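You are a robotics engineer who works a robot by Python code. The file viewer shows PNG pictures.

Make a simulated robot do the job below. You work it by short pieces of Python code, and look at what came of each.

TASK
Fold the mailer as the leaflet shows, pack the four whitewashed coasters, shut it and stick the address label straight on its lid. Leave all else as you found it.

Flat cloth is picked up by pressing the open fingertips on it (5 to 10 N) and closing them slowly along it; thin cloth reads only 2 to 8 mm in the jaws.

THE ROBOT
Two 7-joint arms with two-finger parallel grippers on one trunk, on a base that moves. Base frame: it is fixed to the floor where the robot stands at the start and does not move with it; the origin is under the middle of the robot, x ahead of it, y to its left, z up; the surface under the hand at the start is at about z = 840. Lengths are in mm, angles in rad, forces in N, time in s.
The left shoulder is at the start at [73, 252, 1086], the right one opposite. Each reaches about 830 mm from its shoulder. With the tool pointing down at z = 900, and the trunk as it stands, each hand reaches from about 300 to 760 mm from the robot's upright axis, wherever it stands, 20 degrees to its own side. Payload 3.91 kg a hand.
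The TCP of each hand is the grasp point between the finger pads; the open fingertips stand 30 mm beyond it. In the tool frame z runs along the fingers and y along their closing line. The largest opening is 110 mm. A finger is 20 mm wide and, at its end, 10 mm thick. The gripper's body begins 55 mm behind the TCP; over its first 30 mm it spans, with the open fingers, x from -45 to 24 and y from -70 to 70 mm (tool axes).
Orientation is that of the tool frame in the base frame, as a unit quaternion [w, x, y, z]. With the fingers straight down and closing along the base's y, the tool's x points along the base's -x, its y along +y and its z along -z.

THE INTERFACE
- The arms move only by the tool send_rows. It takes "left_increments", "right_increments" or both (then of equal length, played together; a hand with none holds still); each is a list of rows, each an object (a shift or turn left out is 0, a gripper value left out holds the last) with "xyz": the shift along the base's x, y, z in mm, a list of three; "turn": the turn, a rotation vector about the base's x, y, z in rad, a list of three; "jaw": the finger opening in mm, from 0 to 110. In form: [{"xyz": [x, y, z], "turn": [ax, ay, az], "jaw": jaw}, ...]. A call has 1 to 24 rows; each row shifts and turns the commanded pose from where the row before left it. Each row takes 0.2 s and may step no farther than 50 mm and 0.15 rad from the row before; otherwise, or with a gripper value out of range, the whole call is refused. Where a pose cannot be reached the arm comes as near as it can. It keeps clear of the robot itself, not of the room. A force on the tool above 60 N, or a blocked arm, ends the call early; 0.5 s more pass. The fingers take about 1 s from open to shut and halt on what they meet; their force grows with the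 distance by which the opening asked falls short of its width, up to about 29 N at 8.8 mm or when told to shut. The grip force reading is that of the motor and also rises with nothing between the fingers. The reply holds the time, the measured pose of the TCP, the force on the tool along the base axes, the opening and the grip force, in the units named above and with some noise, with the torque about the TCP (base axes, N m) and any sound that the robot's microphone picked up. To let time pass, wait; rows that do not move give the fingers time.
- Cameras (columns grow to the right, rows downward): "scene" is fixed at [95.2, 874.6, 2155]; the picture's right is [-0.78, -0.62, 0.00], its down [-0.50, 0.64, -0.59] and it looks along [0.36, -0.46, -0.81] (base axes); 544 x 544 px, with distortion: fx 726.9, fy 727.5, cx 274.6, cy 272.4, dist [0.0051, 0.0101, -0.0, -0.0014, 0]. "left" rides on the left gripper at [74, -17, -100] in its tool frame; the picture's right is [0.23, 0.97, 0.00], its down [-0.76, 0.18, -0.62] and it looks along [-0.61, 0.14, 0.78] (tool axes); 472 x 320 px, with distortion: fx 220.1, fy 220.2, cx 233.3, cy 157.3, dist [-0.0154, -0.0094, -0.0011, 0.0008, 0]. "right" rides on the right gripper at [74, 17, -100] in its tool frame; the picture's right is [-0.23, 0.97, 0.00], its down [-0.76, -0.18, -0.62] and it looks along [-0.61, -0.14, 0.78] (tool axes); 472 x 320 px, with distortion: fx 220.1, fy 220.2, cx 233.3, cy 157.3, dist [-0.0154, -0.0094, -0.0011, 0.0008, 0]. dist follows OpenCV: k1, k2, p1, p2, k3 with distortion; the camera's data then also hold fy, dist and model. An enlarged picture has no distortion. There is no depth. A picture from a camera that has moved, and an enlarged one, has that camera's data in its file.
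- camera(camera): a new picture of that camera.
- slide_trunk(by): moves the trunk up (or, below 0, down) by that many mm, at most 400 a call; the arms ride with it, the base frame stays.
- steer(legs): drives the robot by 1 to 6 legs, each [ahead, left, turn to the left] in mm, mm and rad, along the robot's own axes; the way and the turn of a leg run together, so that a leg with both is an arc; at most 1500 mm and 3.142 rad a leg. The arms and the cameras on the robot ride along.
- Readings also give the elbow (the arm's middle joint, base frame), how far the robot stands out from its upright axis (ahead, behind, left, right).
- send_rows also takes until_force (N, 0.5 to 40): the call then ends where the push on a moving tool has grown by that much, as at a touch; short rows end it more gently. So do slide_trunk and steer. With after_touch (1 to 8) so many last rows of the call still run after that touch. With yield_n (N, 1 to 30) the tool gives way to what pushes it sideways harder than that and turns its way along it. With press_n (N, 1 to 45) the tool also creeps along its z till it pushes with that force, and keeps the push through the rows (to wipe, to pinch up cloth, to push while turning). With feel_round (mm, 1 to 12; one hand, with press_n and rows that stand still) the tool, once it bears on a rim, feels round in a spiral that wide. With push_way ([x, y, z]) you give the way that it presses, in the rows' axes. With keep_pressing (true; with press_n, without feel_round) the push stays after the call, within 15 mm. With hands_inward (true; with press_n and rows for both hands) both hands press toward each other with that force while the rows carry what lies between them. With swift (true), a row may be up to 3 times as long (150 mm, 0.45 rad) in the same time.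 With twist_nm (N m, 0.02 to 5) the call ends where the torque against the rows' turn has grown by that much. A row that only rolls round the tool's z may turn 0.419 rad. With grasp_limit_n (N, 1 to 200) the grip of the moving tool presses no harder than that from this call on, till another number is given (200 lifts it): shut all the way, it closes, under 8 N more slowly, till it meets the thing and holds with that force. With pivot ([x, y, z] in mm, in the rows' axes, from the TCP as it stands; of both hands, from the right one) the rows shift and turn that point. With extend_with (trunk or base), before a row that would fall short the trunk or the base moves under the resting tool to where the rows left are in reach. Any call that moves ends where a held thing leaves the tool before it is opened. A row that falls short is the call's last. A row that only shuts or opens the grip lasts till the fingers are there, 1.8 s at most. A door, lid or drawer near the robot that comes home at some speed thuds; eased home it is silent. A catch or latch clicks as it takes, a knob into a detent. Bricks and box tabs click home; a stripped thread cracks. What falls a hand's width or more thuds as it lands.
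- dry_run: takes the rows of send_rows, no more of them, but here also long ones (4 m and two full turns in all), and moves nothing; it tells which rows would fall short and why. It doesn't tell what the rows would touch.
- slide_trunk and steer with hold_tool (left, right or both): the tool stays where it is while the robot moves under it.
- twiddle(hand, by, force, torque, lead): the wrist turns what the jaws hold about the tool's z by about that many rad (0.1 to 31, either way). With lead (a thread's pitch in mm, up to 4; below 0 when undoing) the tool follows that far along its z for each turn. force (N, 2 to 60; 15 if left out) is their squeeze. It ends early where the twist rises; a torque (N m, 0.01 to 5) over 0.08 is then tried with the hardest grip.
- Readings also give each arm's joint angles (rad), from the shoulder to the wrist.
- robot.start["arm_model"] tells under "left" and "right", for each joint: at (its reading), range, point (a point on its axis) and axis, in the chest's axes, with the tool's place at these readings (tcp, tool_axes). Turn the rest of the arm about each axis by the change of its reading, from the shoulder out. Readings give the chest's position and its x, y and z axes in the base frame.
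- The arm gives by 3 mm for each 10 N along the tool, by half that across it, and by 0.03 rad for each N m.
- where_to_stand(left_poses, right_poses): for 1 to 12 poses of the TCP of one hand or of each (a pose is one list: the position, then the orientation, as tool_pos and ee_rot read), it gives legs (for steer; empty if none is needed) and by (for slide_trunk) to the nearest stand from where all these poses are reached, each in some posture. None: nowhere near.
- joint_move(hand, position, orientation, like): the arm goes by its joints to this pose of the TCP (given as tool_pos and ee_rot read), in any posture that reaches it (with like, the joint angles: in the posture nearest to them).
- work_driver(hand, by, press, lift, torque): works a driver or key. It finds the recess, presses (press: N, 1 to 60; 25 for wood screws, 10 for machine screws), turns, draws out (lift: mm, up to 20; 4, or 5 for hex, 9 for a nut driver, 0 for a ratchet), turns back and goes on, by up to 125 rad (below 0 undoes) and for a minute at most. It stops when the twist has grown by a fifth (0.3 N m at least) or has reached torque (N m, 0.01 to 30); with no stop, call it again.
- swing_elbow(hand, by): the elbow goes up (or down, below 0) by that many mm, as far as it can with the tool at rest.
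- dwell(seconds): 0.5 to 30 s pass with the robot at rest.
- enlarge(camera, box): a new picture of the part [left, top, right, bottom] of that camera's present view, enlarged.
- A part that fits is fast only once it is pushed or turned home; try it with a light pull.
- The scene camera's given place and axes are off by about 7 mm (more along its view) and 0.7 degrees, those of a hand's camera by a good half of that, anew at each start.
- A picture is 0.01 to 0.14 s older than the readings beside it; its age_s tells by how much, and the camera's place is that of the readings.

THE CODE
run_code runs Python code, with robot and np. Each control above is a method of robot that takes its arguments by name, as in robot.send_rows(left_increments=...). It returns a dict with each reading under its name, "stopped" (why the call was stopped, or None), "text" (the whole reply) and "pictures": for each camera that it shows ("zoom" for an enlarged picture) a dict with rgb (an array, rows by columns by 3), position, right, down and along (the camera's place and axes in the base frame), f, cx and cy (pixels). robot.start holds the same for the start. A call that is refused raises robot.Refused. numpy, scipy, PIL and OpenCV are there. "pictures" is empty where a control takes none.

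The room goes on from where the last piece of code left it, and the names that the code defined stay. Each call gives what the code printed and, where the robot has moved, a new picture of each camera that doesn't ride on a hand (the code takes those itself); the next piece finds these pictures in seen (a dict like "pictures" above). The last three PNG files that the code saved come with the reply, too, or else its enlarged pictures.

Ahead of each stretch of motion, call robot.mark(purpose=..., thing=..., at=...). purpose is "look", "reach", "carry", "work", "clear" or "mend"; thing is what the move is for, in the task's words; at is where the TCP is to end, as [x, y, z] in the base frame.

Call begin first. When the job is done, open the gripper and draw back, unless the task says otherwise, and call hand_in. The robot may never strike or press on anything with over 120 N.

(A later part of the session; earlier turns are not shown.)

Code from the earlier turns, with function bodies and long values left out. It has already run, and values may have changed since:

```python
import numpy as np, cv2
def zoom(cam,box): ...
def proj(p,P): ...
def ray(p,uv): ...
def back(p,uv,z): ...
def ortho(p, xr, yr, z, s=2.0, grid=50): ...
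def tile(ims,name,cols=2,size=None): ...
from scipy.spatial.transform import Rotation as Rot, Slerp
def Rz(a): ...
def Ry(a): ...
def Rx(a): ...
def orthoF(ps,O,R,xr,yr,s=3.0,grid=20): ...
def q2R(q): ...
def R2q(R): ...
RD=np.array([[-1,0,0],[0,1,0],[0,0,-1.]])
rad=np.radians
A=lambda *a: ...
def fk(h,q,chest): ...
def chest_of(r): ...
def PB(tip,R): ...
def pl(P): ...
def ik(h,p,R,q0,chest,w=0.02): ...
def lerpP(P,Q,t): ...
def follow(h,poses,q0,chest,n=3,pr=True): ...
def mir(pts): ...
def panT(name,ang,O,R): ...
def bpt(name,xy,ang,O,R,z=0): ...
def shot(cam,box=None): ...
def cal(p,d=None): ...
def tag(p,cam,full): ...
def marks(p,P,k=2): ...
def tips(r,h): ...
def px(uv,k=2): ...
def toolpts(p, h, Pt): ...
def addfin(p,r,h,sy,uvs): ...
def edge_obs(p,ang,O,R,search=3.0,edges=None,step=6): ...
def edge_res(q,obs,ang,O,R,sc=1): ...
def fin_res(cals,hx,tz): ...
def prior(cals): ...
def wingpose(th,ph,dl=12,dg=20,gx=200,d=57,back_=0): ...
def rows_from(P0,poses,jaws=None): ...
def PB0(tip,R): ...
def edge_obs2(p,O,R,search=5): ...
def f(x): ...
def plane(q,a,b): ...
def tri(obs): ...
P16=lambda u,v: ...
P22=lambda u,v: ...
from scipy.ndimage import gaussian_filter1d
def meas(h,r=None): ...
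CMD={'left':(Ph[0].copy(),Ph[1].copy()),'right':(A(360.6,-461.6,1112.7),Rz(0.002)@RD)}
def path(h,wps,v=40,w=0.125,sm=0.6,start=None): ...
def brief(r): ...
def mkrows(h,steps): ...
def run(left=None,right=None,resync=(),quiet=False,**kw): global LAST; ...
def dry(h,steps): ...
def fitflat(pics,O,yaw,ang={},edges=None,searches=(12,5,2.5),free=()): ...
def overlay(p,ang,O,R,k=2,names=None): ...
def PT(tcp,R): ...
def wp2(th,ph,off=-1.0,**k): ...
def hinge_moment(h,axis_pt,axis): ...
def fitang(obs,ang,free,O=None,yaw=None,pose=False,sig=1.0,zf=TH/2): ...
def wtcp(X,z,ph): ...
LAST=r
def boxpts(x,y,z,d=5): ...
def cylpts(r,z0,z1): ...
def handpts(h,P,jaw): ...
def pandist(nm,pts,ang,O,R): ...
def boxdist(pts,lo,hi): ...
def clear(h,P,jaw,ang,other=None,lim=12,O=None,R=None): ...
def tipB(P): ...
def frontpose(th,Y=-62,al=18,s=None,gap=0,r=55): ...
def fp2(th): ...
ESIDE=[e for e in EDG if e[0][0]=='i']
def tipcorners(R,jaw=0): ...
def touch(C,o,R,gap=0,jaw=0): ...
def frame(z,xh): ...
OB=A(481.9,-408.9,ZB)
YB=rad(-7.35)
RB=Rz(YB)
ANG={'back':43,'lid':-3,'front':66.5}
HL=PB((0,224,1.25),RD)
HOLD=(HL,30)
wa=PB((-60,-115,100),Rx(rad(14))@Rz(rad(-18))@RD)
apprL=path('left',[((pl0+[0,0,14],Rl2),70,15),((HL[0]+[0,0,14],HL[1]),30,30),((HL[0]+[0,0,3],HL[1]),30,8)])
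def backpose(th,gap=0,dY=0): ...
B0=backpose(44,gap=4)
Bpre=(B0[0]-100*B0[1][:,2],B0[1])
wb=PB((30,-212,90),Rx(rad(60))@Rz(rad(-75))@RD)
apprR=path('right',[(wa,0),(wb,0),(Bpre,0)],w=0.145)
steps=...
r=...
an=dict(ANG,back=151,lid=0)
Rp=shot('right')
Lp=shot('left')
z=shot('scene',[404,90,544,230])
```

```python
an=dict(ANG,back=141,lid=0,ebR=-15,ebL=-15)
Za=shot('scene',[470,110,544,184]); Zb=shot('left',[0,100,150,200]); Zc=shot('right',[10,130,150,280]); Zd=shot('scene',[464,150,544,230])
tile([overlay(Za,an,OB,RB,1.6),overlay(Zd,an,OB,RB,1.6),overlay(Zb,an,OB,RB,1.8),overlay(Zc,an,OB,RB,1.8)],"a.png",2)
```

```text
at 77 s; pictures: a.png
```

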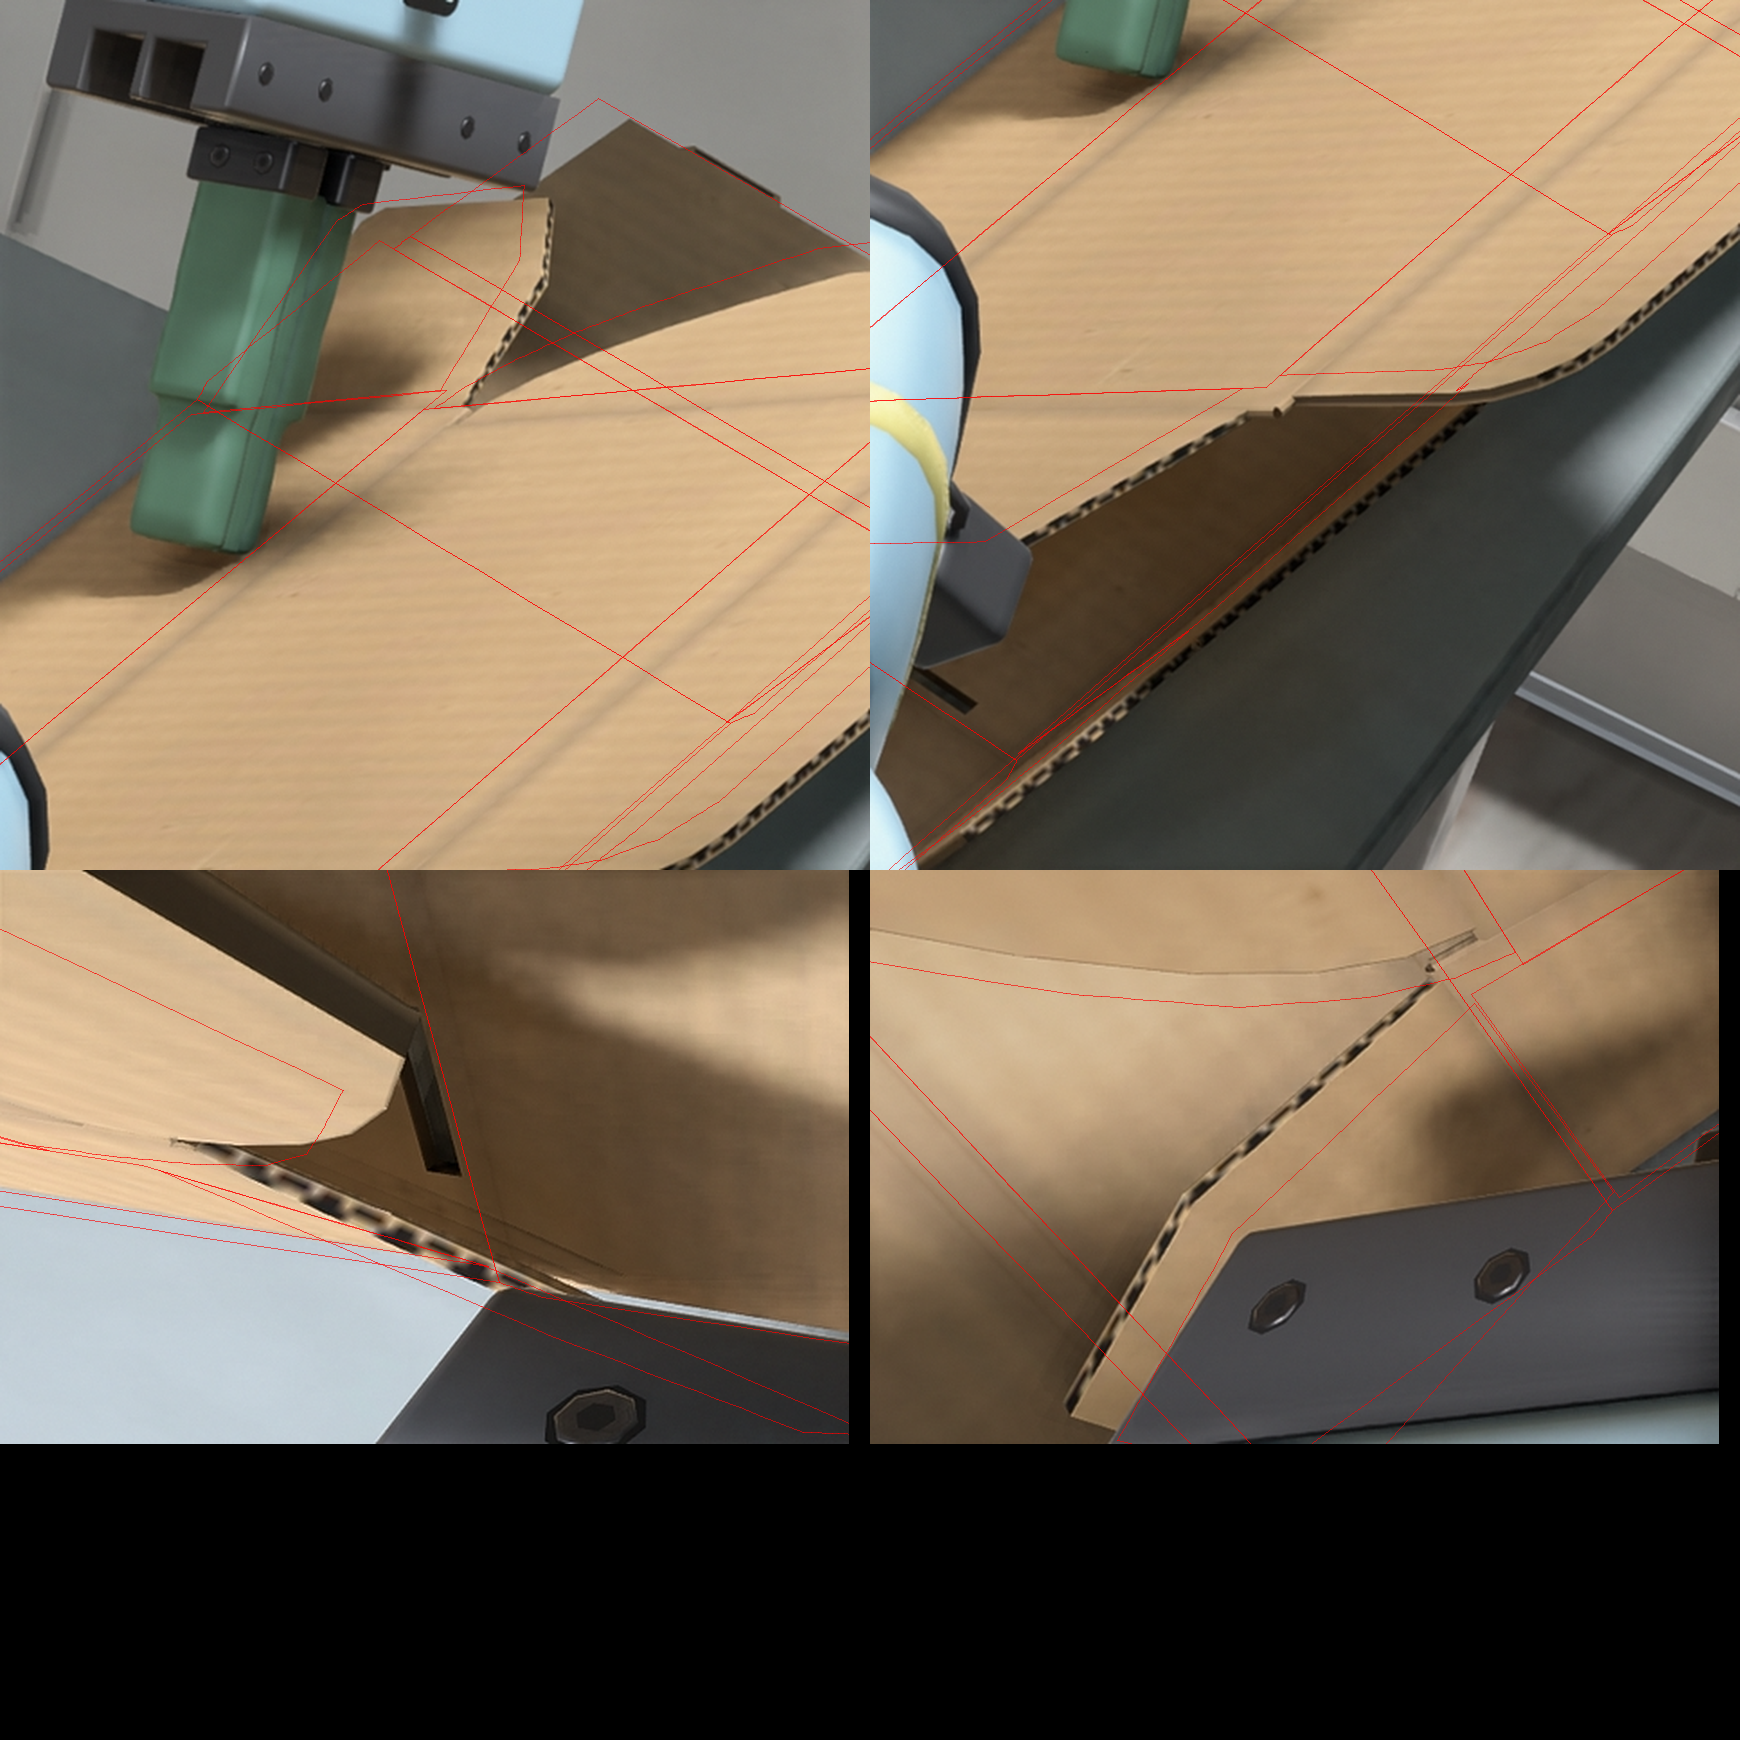

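```python
for s_ in (1.0,4.0,1.0):
    r=robot.dwell(seconds=s_); LAST=r
    print(r['t'],r['right_tool_pos'],r['right_contact_force'],r['right_moment'],'back',hinge_moment('right',OB+RB@A(66,0,0),RB[:,1]), r['left_contact_force'])
```

```text
78.2 [511.6, -474.4, 898.6] [4.7, -2.3, 8.1] [0.02, 0.04, 0.01] back 551.346979518335 [-4.5, 4.8, 29.7]
82.2 [511.3, -474.2, 898.2] [3.4, -3.2, 7.3] [0.04, 0.05, 0.04] back 475.5618675140623 [-2.5, 4.9, 30.2]
83.2 [511.3, -474.2, 898.2] [3.6, -3.7, 6.2] [0.04, 0.05, 0.03] back 458.9940706948503 [-3.5, 4.1, 29.6]
at 83 s; pictures: scene
```

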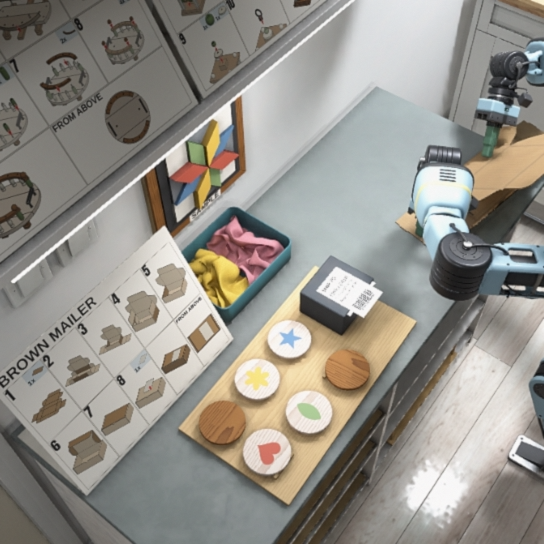

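```python
robot.mark(purpose="clear",thing="mailer's back wall",at=[float(v) for v in backpose(60)[0].round(0)])
r=run(right=[(backpose(t),0) for t in (149,144,138,132,126,120,114,108,102,97,92,88,84,80,77,74,71,68,65,62,60,60)])
an=dict(ANG,back=72,lid=0)
Rp=shot('right'); Lp=shot('left'); z=shot('scene',[385,50,544,209]); tile([overlay(Rp,an,OB,RB),overlay(Lp,an,OB,RB),overlay(z,an,OB,RB,2)],"a.png",2)
```

```text
t 88.6 stopped None
l pos [ 509.9 -186.4  872.4] dcmd [-0.7  0.3  8.4] drot 0.010 F [-2.9, 4.3, 29.7] M [0.03, 0.15, -0.22] jaw 29.3 grip 0.2
r pos [ 580.  -538.8  878.9] dcmd [ 0.   3.4 -1.7] drot 0.003 F [-0.5, 0.6, 0.2] M [-0.02, 0.0, -0.02] jaw 0.0 grip 22.3
right joints allow a turn about the tool's z of: [4.712, -1.92]
at 89 s; pictures: scene
```

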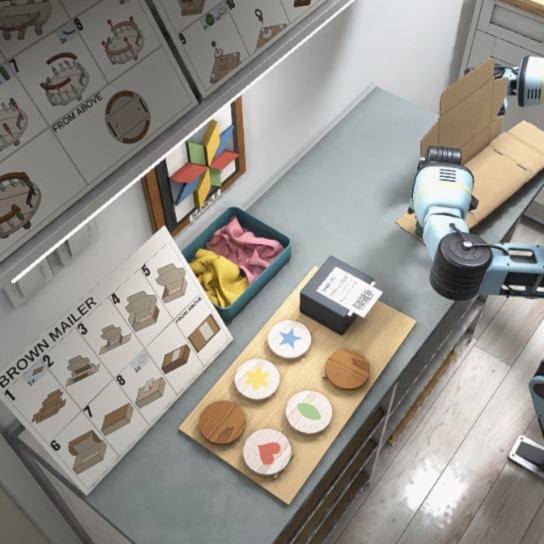

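View /workdir/runs/start0/a.png

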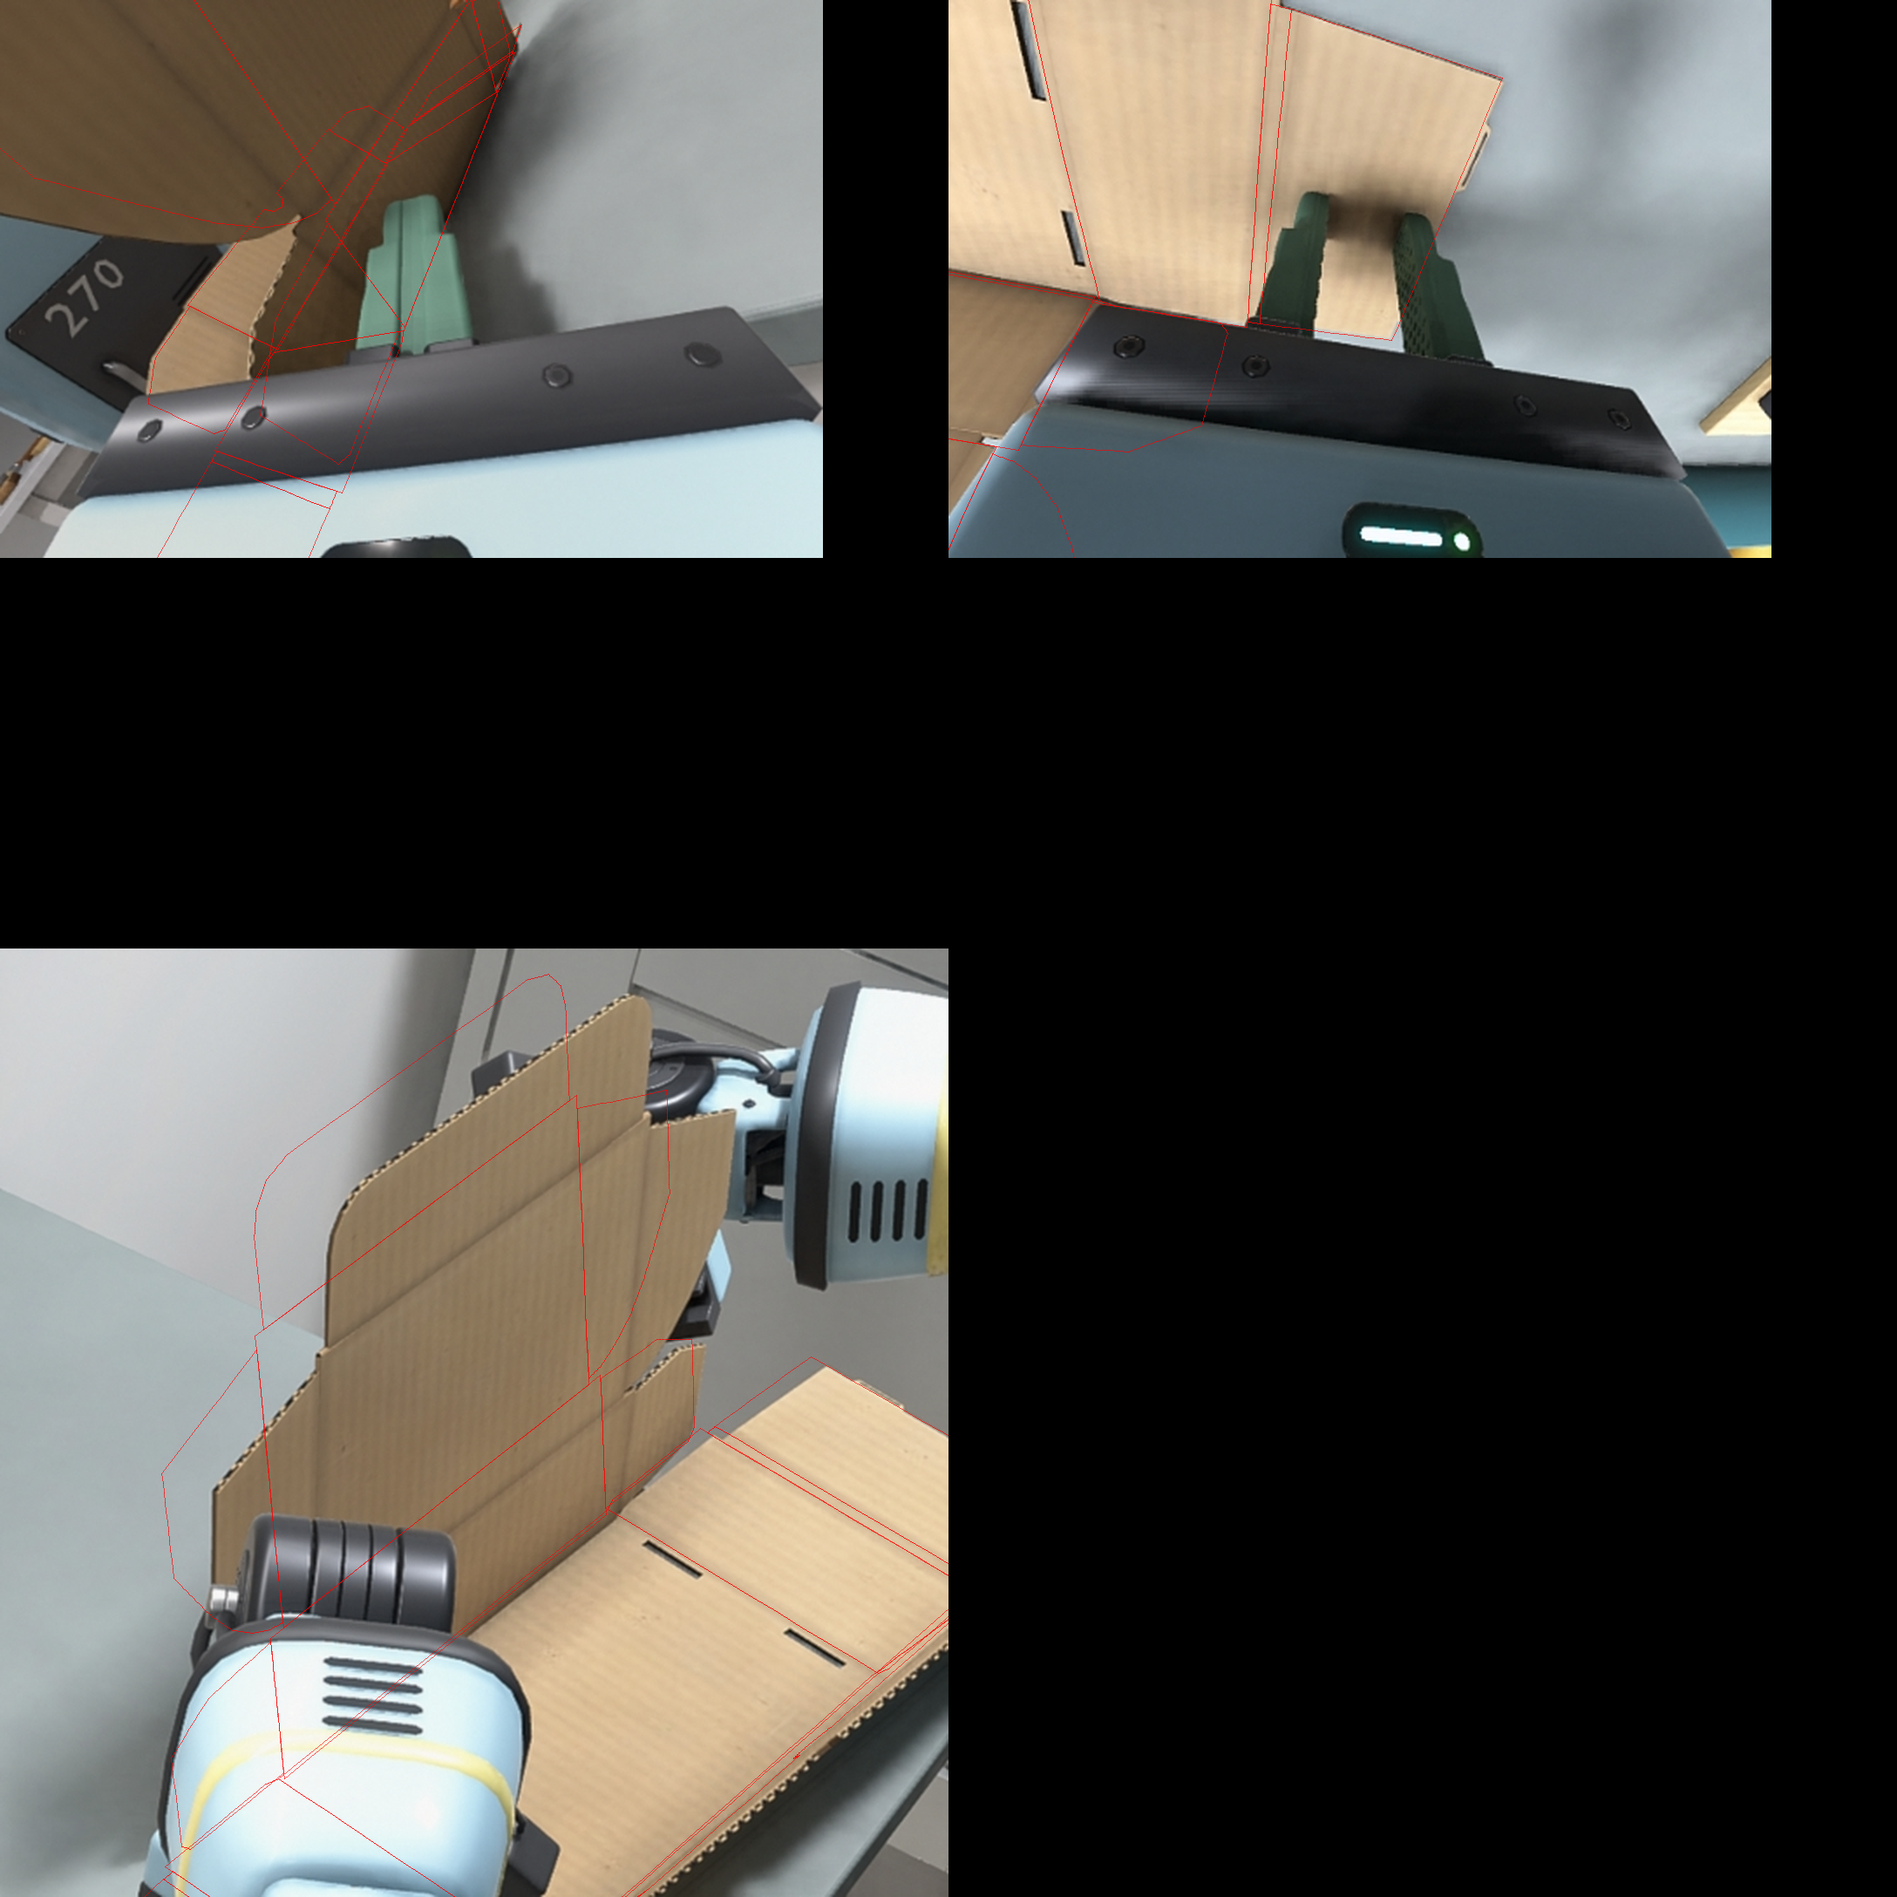

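```python
V=lambda u,v:px((u/0.888,(v-966)/0.888),2)
Zs=[shot('scene',b) for b in ([454,100,544,190],[380,190,460,270])]; Zl=[shot('left',[230,y,348,y+80]) for y in (0,60)]+[shot('left',[140,0,258,80])]
O2,Y2=fitflat(Zs+Zl,OB,YB,edges=ESIDE,searches=(6,3,2))
ob=[(z,'lid',(268,101.3),V(326,1378)),(z,'lid',(268,-101.3),V(660,1134)),(z,'wR',(241,-160.7),V(748,1131)),(z,'wL',(241,160.7),V(219,1519)),(z,'ebR',(118.5,-173.8),V(717,1371)),(z,'iR',(62.7,-254.8),V(841,1392)),(z,'back',(136.3,-109.5),V(643,1416))]
an,_,_=fitang(ob,{'back':80},['back','lid','ebR'],O2,Y2)
OB,YB=O2,Y2; RB=Rz(YB); ANG.update(an)
Za=shot('scene',[474,105,544,175]); Zb=shot('right',[60,100,220,240])
tile([overlay(Za,ANG,OB,RB,1.5),overlay(Zb,ANG,OB,RB,1.7)],"c.png",2)
```

```text
fit [ 481.  -408.5] yaw -7.64 {} n 25 rms 0.45
{'back': 81.7, 'lid': -2.3, 'ebR': -6.9} [ 480.3 -408.2  841.9] yaw -8.42 res [-0.4  1.2  0.2  1.1 -0.9 -0.2 -0.   0.   0.3 -0.8 -0.7 -1.6  0.7 -1.3]
at 89 s; pictures: c.png
```

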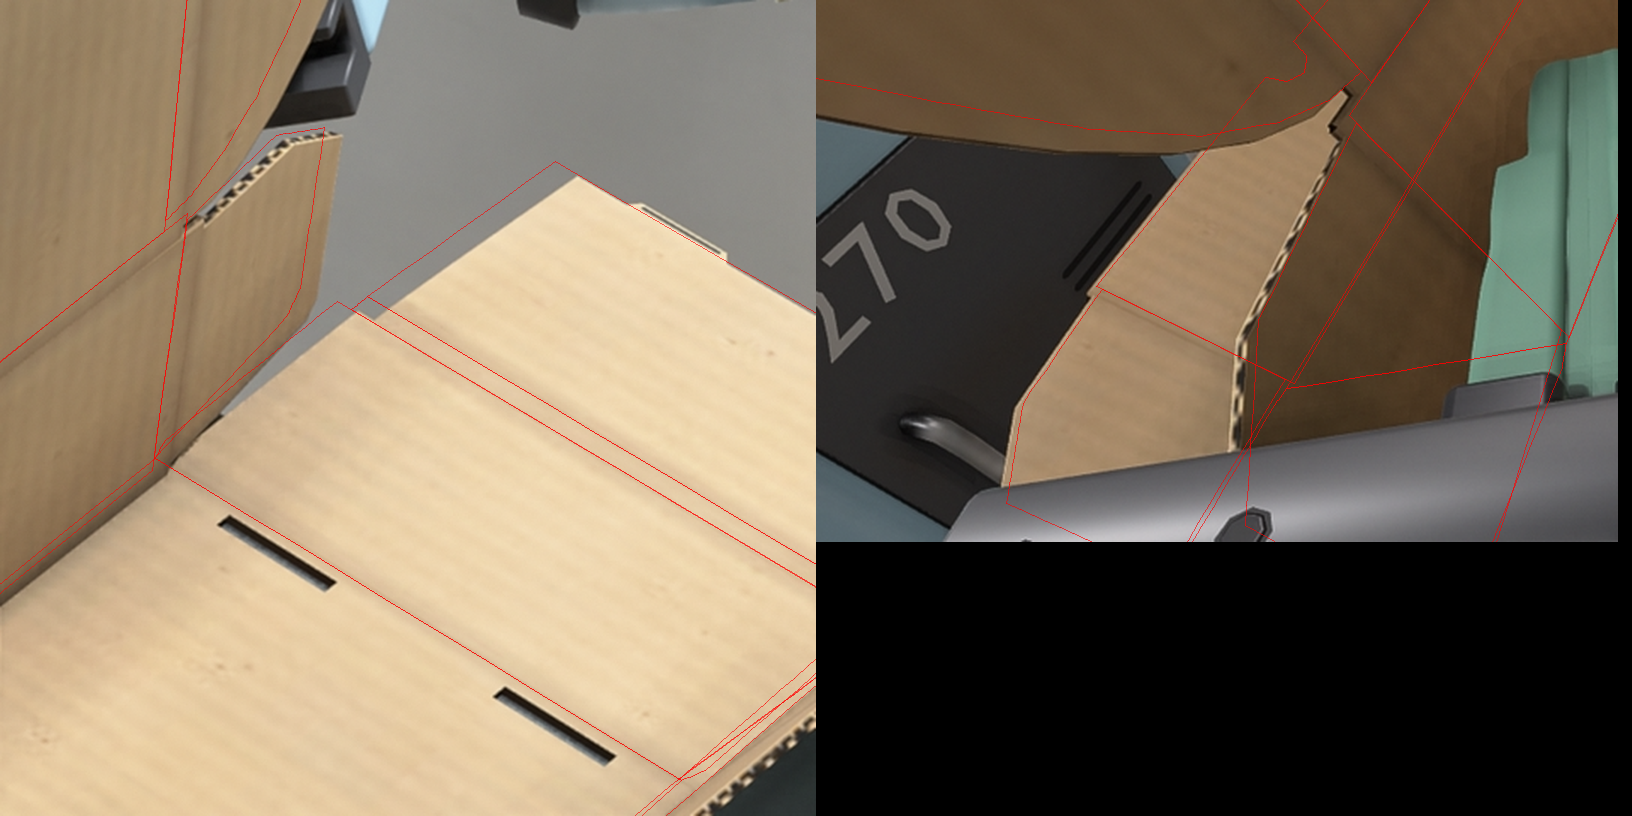

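```python
SLOT=lambda sx,sy,ix,iy:(sx*(22,50.2)[ix],sy*(103.6,108.2)[iy])
k=1.5
ob=[(Za,'base',(50.2,-108.2),px((229,515),k)),(Za,'base',(22,-108.2),px((337,582),k)),(Za,'base',(-22,-108.2),px((506,687),k)),(Za,'base',(-50.2,-108.2),px((616,757),k)),
    (Za,'iR',(62.7,-254.8),px((577,177),k)),(Za,'ebR',(118.5,-173.8),px((341,136),k)),(Za,'back',(136.3,-109.5),px((203,221),k)),
    (Lp,'iL',(-62.7,254.8),px(((1530-966)/.888,80/.888))),(Lp,'base',(-22,108.2),px(((1065-966)/.888,102/.888))),(Lp,'base',(22,108.2),px(((1093-966)/.888,215/.888)))]+ob[:4]
ANG,OB,YB=fitang(ob,ANG,['back','lid','ebR'],OB,YB,pose=True); RB=Rz(YB); ANG['ebL']=ANG['ebR']
I3=np.eye(3); Z3=np.zeros(3)
def tooldir(el,az,side):
    """pointing inward from that side, el above level, az turned toward +X"""
    return A(np.cos(rad(el))*np.sin(rad(az)),-side*np.cos(rad(el))*np.cos(rad(az)),-np.sin(rad(el)))
def alignR(z,roll):
    """default tool rolled about the vertical, then tipped onto z"""
    z=z/np.linalg.norm(z); d=A(0,0,-1); ax=np.cross(d,z); n=np.linalg.norm(ax)
    T=Rot.from_rotvec(ax/n*np.arctan2(n,d@z)).as_matrix() if n>1e-9 else I3
    return T@Rz(rad(roll))@RD
def earpose(nm,eps,ang,K,el,az,roll,a=48,h=24,gap=0):
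    side=1 if nm[2]=='L' else -1; sx=1 if nm[1]=='b' else -1
    an=dict(ang); an[nm]=eps; Rp,tp=panT(nm,an,Z3,I3); o=-Rp[:,2]
    f=lambda v: np.interp(eps,K,v) if np.ndim(v) else v
    C=Rp@A(sx*(68+f(h)),side*(109.5+f(a)),-1.25)+tp
    return touch(C,o,alignR(tooldir(f(el),f(az),side),f(roll)),gap)
K=[-10,30,70,110,155]
ebR=lambda e,gap=0:earpose('ebR',e,ANG,K,[18,20,26,50,68],[-22,-10,5,30,70],[-90,-88,-80,-55,-20],a=48,h=[30,28,26,24,24],gap=gap)
for e in (-7,15,35,55,75,95,115,135,155):
    P=ebR(e); print(e,tipB(P),clear('right',P,0,dict(ANG,ebR=e),HOLD,lim=10))
E0=ebR(-7,6); mid=(CMD['right'][0]-62*CMD['right'][1][:,2],lerpP(CMD['right'],E0,.7)[1])
ap=path('right',[(mid,0),(E0,0)],v=25)
for P,j in ap: print(tipB(P),clear('right',P,0,ANG,HOLD,lim=8))
dry('right',ap+[(ebR(e),0) for e in range(0,156,12)])
```

```text
{'back': 81.1, 'lid': -2.3, 'ebR': -7.5} [ 478.2 -408.   841.9] yaw -8.38 res [ 0.1  0.2 -0.2  0.2 -0.2  0.4 -0.2  0.2  0.6 -0.9  0.1 -0.2  0.2 -0.3  1.   1.2 -1.4 -0.1 -2.   0.7 -0.5  1.5 -0.1  1.3 -0.9  0.1  0.2  0.4]
-7 [  90. -150.   30.] {'f:ebR': -0.8}
15 [  69. -155.   22.] {'f:ebR': -1.2}
35 [  55. -151.   21.] {'f:ebR': -0.8}
55 [  43. -141.   24.] {'f:ebR': -0.8}
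75 [  34. -128.   26.] {'f:ebR': -0.8}
95 [  25. -115.   23.] {'f:ebR': -1.1}
115 [  29. -101.   23.] {'f:ebR': -0.7}
135 [ 29. -79.  23.] {'f:ebR': -1.1}
155 [ 40. -71.  21.] {'f:ebR': -0.9}
[112. -99.  38.] {}
[ 120. -117.   35.] {}
[ 128. -136.   32.] {}
[ 121. -146.   31.] {}
[ 104. -148.   30.] {}
[  95. -149.   29.] {'f:ebR': 4.9}
right 19 rows: every row is in reach
at 89 s; pictures: scene
```

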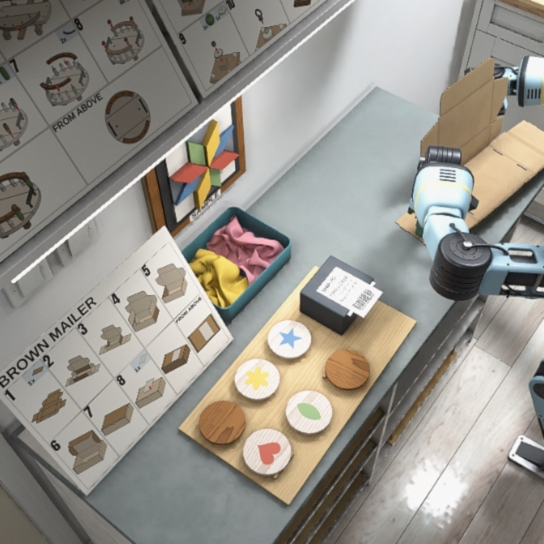

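```python
def smooth(poses,s=0.8):
    q=Rot.from_matrix(np.array([p[1] for p in poses])).as_quat()
    for i in range(1,len(q)):
        if q[i]@q[i-1]<0: q[i]*=-1
    D=np.c_[np.array([p[0] for p in poses]),q]; n=3
    E=np.r_[2*D[0]-D[n:0:-1],D,2*D[-1]-D[-2:-n-2:-1]]; S=gaussian_filter1d(E,s,axis=0)[n:-n]
    return [(s_[:3],Rot.from_quat(s_[3:]).as_matrix()) for s_ in S]
def maxstep(h,steps):
    rows=rows_from(CMD[h],[s[0] for s in steps]); return round(max(np.linalg.norm(r_['xyz']) for r_ in rows),1),round(max(np.linalg.norm(r_['turn']) for r_ in rows),3),len(rows)
ap=path('right',[(E0,0)],v=25,sm=0.5)[:-1]
es=[-7,4,16,28,40,52,63,72,79,86,93,100,107,114,121,128,134,138,140]
sw=[(P,0) for P in smooth([ebR(e) for e in es])]; sw+=[sw[-1]]*3
for P,j in ap: print(tipB(P),clear('right',P,0,ANG,HOLD,lim=8))
print(maxstep('right',ap+sw))
robot.mark(purpose="work",thing="mailer's back right ear (fold in)",at=[float(v) for v in ebR(152)[0].round(0)])
r=run(right=ap+sw)
an=dict(ANG,ebR=140)
Rp=shot('right'); z=shot('scene',[444,85,544,185]); tile([overlay(Rp,an,OB,RB),overlay(z,an,OB,RB,1.4)],"d.png",2)
```

```text
[106. -97.  38.] {}
[ 103. -111.   36.] {}
[  99. -128.   33.] {}
[  97. -142.   30.] {'f:ebR': 6.7}
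(np.float64(16.6), np.float64(0.145), 26)
t 94.4 stopped None
l pos [ 512.1 -183.5  872.4] dcmd [1.5 3.2 8.4] drot 0.008 F [-1.5, 12.1, 30.0] M [0.11, 0.14, -0.07] jaw 27.6 grip 0.1
r pos [ 483.8 -491.1  890.4] dcmd [0.1 1.9 0.4] drot 0.003 F [-0.6, -1.0, -0.6] M [-0.03, 0.03, 0.0] jaw 0.0 grip 23.6
right joints allow a turn about the tool's z of: [4.538, -2.618]
at 94 s; pictures: scene, d.png
```

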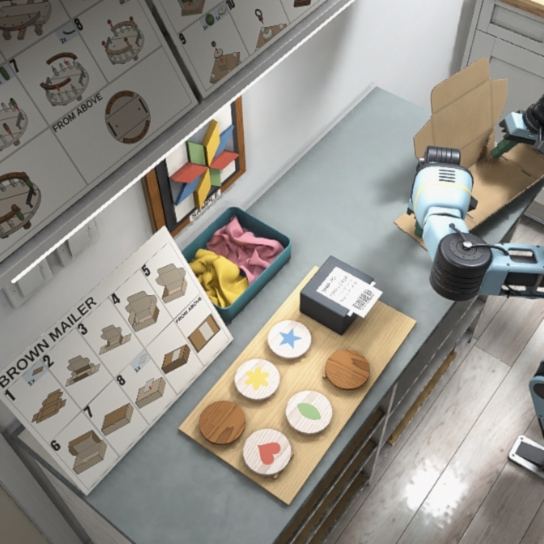

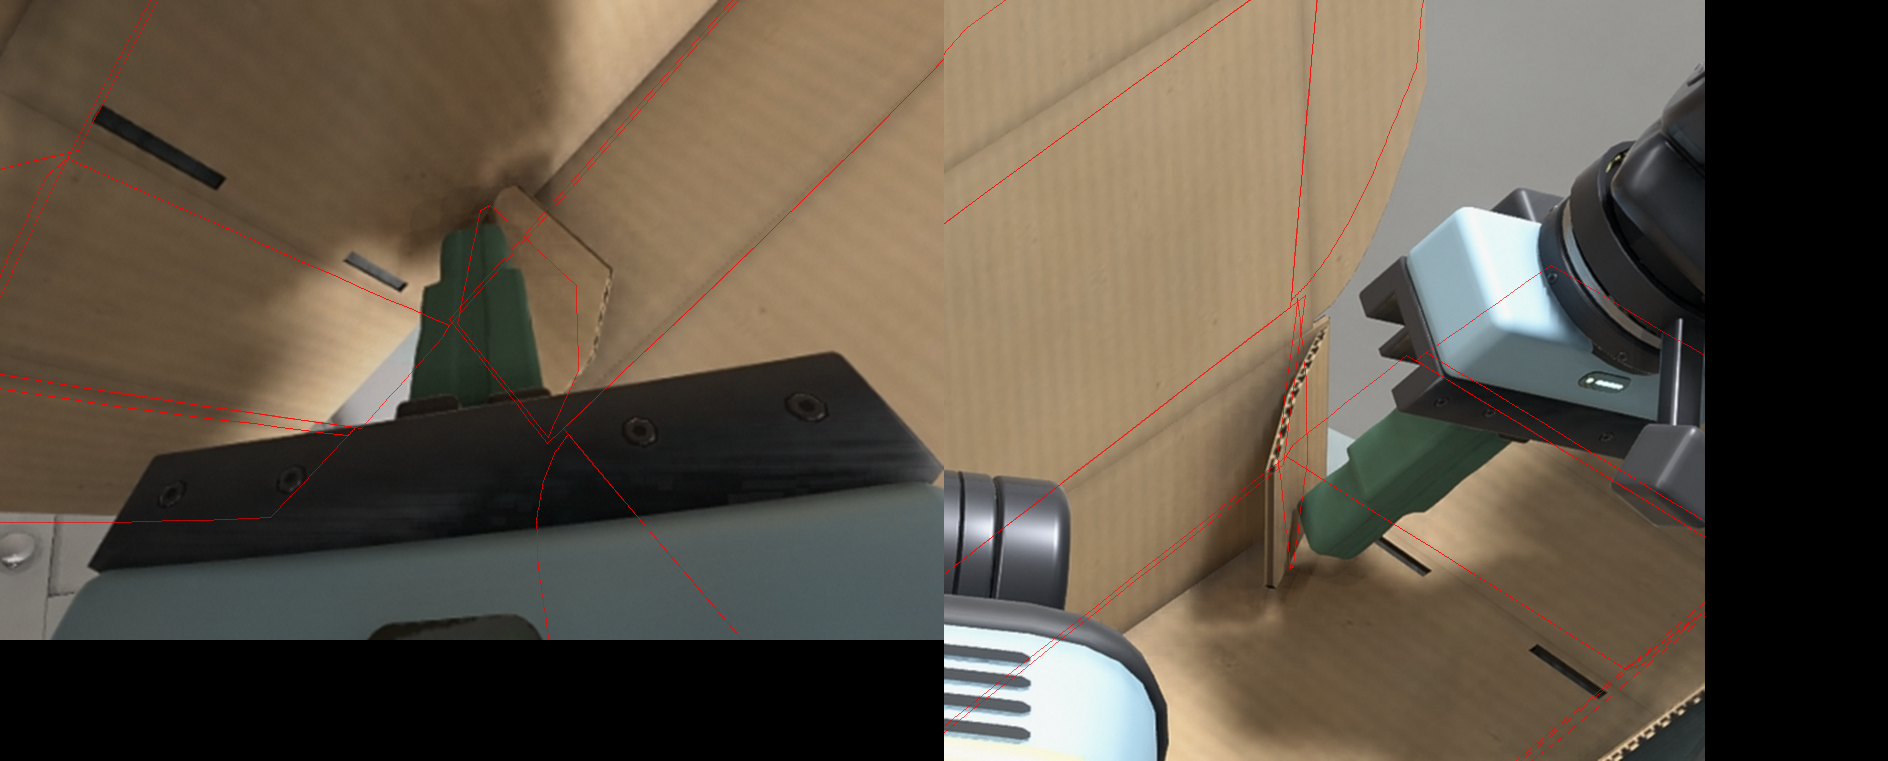

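```python
print(LAST['text'])
k=1.4; Q=lambda u,v:px((u-944,v),k)
Lp=shot('left'); z2=shot('scene',[385,50,544,209]); z3=shot('scene',[380,190,460,270])
tile([overlay(Lp,an,OB,RB),overlay(z3,an,OB,RB,1.4),overlay(z2,an,OB,RB,1.7)],"e.png",2)
```

```text
t: 94.4
left_tool_pos: [512.1, -183.5, 872.4]
left_ee_rot: [0.003, 0.064, 0.998, 0.003]
left_contact_force: [-1.5, 12.1, 30.0]
left_mean force: [-1.52, 11.76, 30.85]
left_still pressing with: 30
left_moment: [0.11, 0.14, -0.07]
left_gripper_width: 27.6
left_finger_force: 0.1
left_joint angles: [2.222, 0.754, -1.785, 1.817, 1.609, -1.421, 0.92]
left_elbow: [333.8, 63.4, 1110.2]
right_tool_pos: [483.8, -491.1, 890.4]
right_ee_rot: [0.171, 0.333, 0.911, 0.17]
right_contact_force: [-0.6, -1.0, -0.6]
right_mean force: [-0.41, -0.76, 0.26]
right_moment: [-0.03, 0.03, 0.0]
right_gripper_width: 0.0
right_finger_force: 23.6
right_joint angles: [2.162, 0.668, -1.721, 2.173, -2.053, 1.237, -0.831]
right_elbow: [357.0, -830.0, 1094.6]
right joints allow a turn about the tool's z of: [4.538, -2.618]
trunk travel left (down, up): [-346.0, 169.0]
robot x, y, heading: [-3.1, -399.6, 0.007]
stands out: [561.0, 308.0, 530.0, 501.0]
chest position: [56.0, -397.8, 1094.2]
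chest axes: [[0.8591, 0.004, -0.5117], [-0.0048, 1.0, -0.0003], [0.5117, 0.0027, 0.8592]]
at 94 s; pictures: e.png
```

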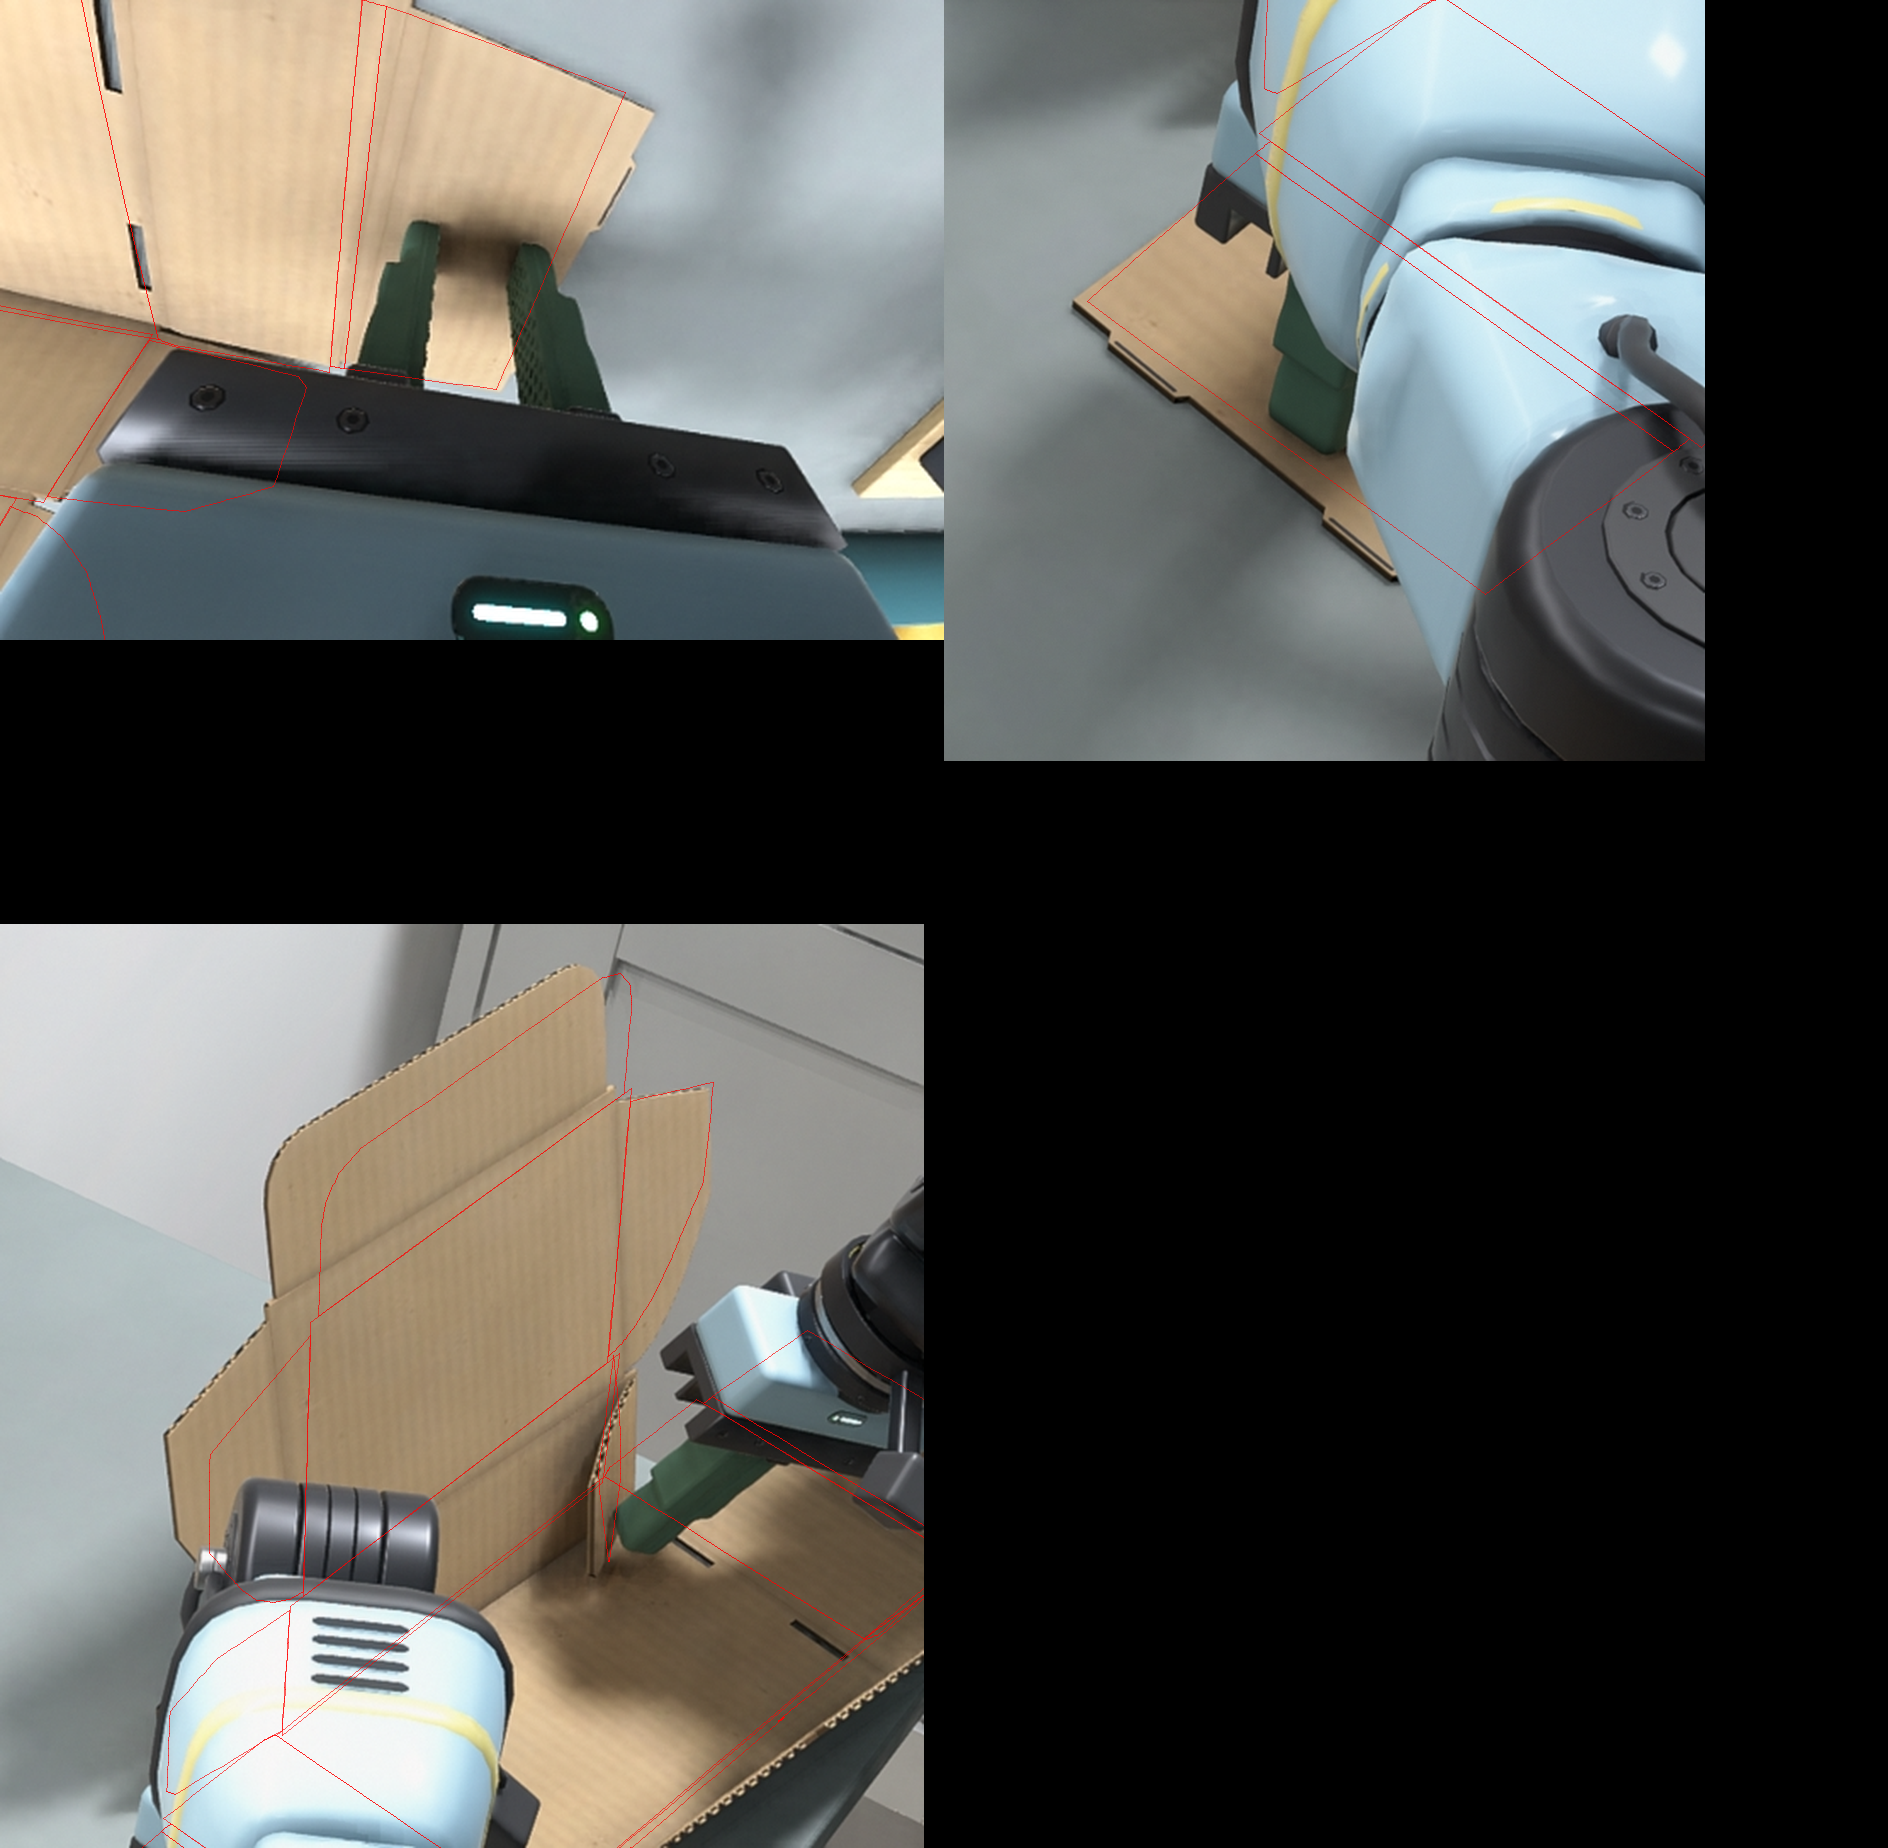

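```python
W=lambda u,v:px((u,v-924),1.7)
ob=[(z2,'lid',(268,101.3),W(268,1304)),(z2,'lid',(268,-101.3),W(611,1086)),(z2,'wR',(241,-160.7),W(712,1087)),(z2,'wL',(241,160.7),W(167,1434)),(z2,'wL',(194.5,160.7),W(176,1540)),(z2,'back',(136.3,-109.5),W(633,1372)),
    (z,'base',(-22,-108.2),Q(1536,644)),(z,'base',(-50.2,-108.2),Q(1607,692)),(z,'base',(22,-108.2),Q(1431,571)),(z,'ebR',(118.5,-173.8),Q(1268,470)),(z,'ebR',(75.5,-173.8),Q(1268,583)),
    (z3,'iL',(62.7,254.8),Q(1073,297)),(Lp,'iL',(-62.7,254.8),px((654,111))),(Rp,'ebR',(118.5,-173.8),px((612,269))),(Rp,'base',(-22,-108.2),px((219,190))),(Rp,'base',(22,-108.2),px((344,261)))]
an,O2,Y2=fitang(ob,an,['back','lid','ebR','wR','wL'],OB,YB,pose=True)
```

```text
{'back': 73.4, 'lid': -3.0, 'ebR': 155.1, 'wR': 2.2, 'wL': -1.5} [ 467.4 -400.9  841.9] yaw -11.66 res [-0.1  0.8 -0.3  1.  -0.4  1.5 -0.6  0.3  0.6 -0.5  0.9 -1.6 -0.2 -1.  -0.6 -0.9 -0.7 -1.2  0.2 -1.1  0.1 -1.   0.4  0.3 -1.6  0.2  0.  -1.1 -1.2 -1.8 -0.2
 -1.8]
at 94 s; pictures: none, as the robot has not moved
```

```python
OB,YB=O2,Y2; RB=Rz(YB); ANG=dict(an)
r=robot.dwell(seconds=4.0); LAST=r; print(r['right_contact_force'],r['left_contact_force'])
P0=CMD['right']; print(tipB(P0))
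# draw the fingertip back along the ear's arc, toward the front
R1=RB@alignR(tooldir(72,55,-1),-15)
wps=[((P0[0]+RB@A(-10,-12,1),P0[1]),0,8),((OB+RB@A(20,-108,28)-30*R1[:,2],R1),0,8),((OB+RB@A(18,-142,32)-30*R1[:,2],R1),0,10)]
steps=path('right',wps)
for P,j in steps[::2]: print(tipB(P),clear('right',P,0,dict(ANG,ebR=75,back=80),HOLD,lim=6))
robot.mark(purpose="clear",thing="mailer's back right ear",at=[float(v) for v in steps[-1][0][0].round(0)])
dry('right',steps)
```

```text
[-0.8, -0.9, -0.6] [-0.2, 11.7, 31.1]
[ 46. -78.  22.]
[ 44. -81.  22.] {}
[ 35. -92.  23.] {'f:ebR': 2.3}
[  24. -104.   27.] {'f:ebR': -1.2}
[  19. -121.   30.] {'f:ebR': -1.2}
[  18. -138.   32.] {'f:ebR': -1.2}
right 10 rows: every row is in reach
at 98 s; pictures: scene
```

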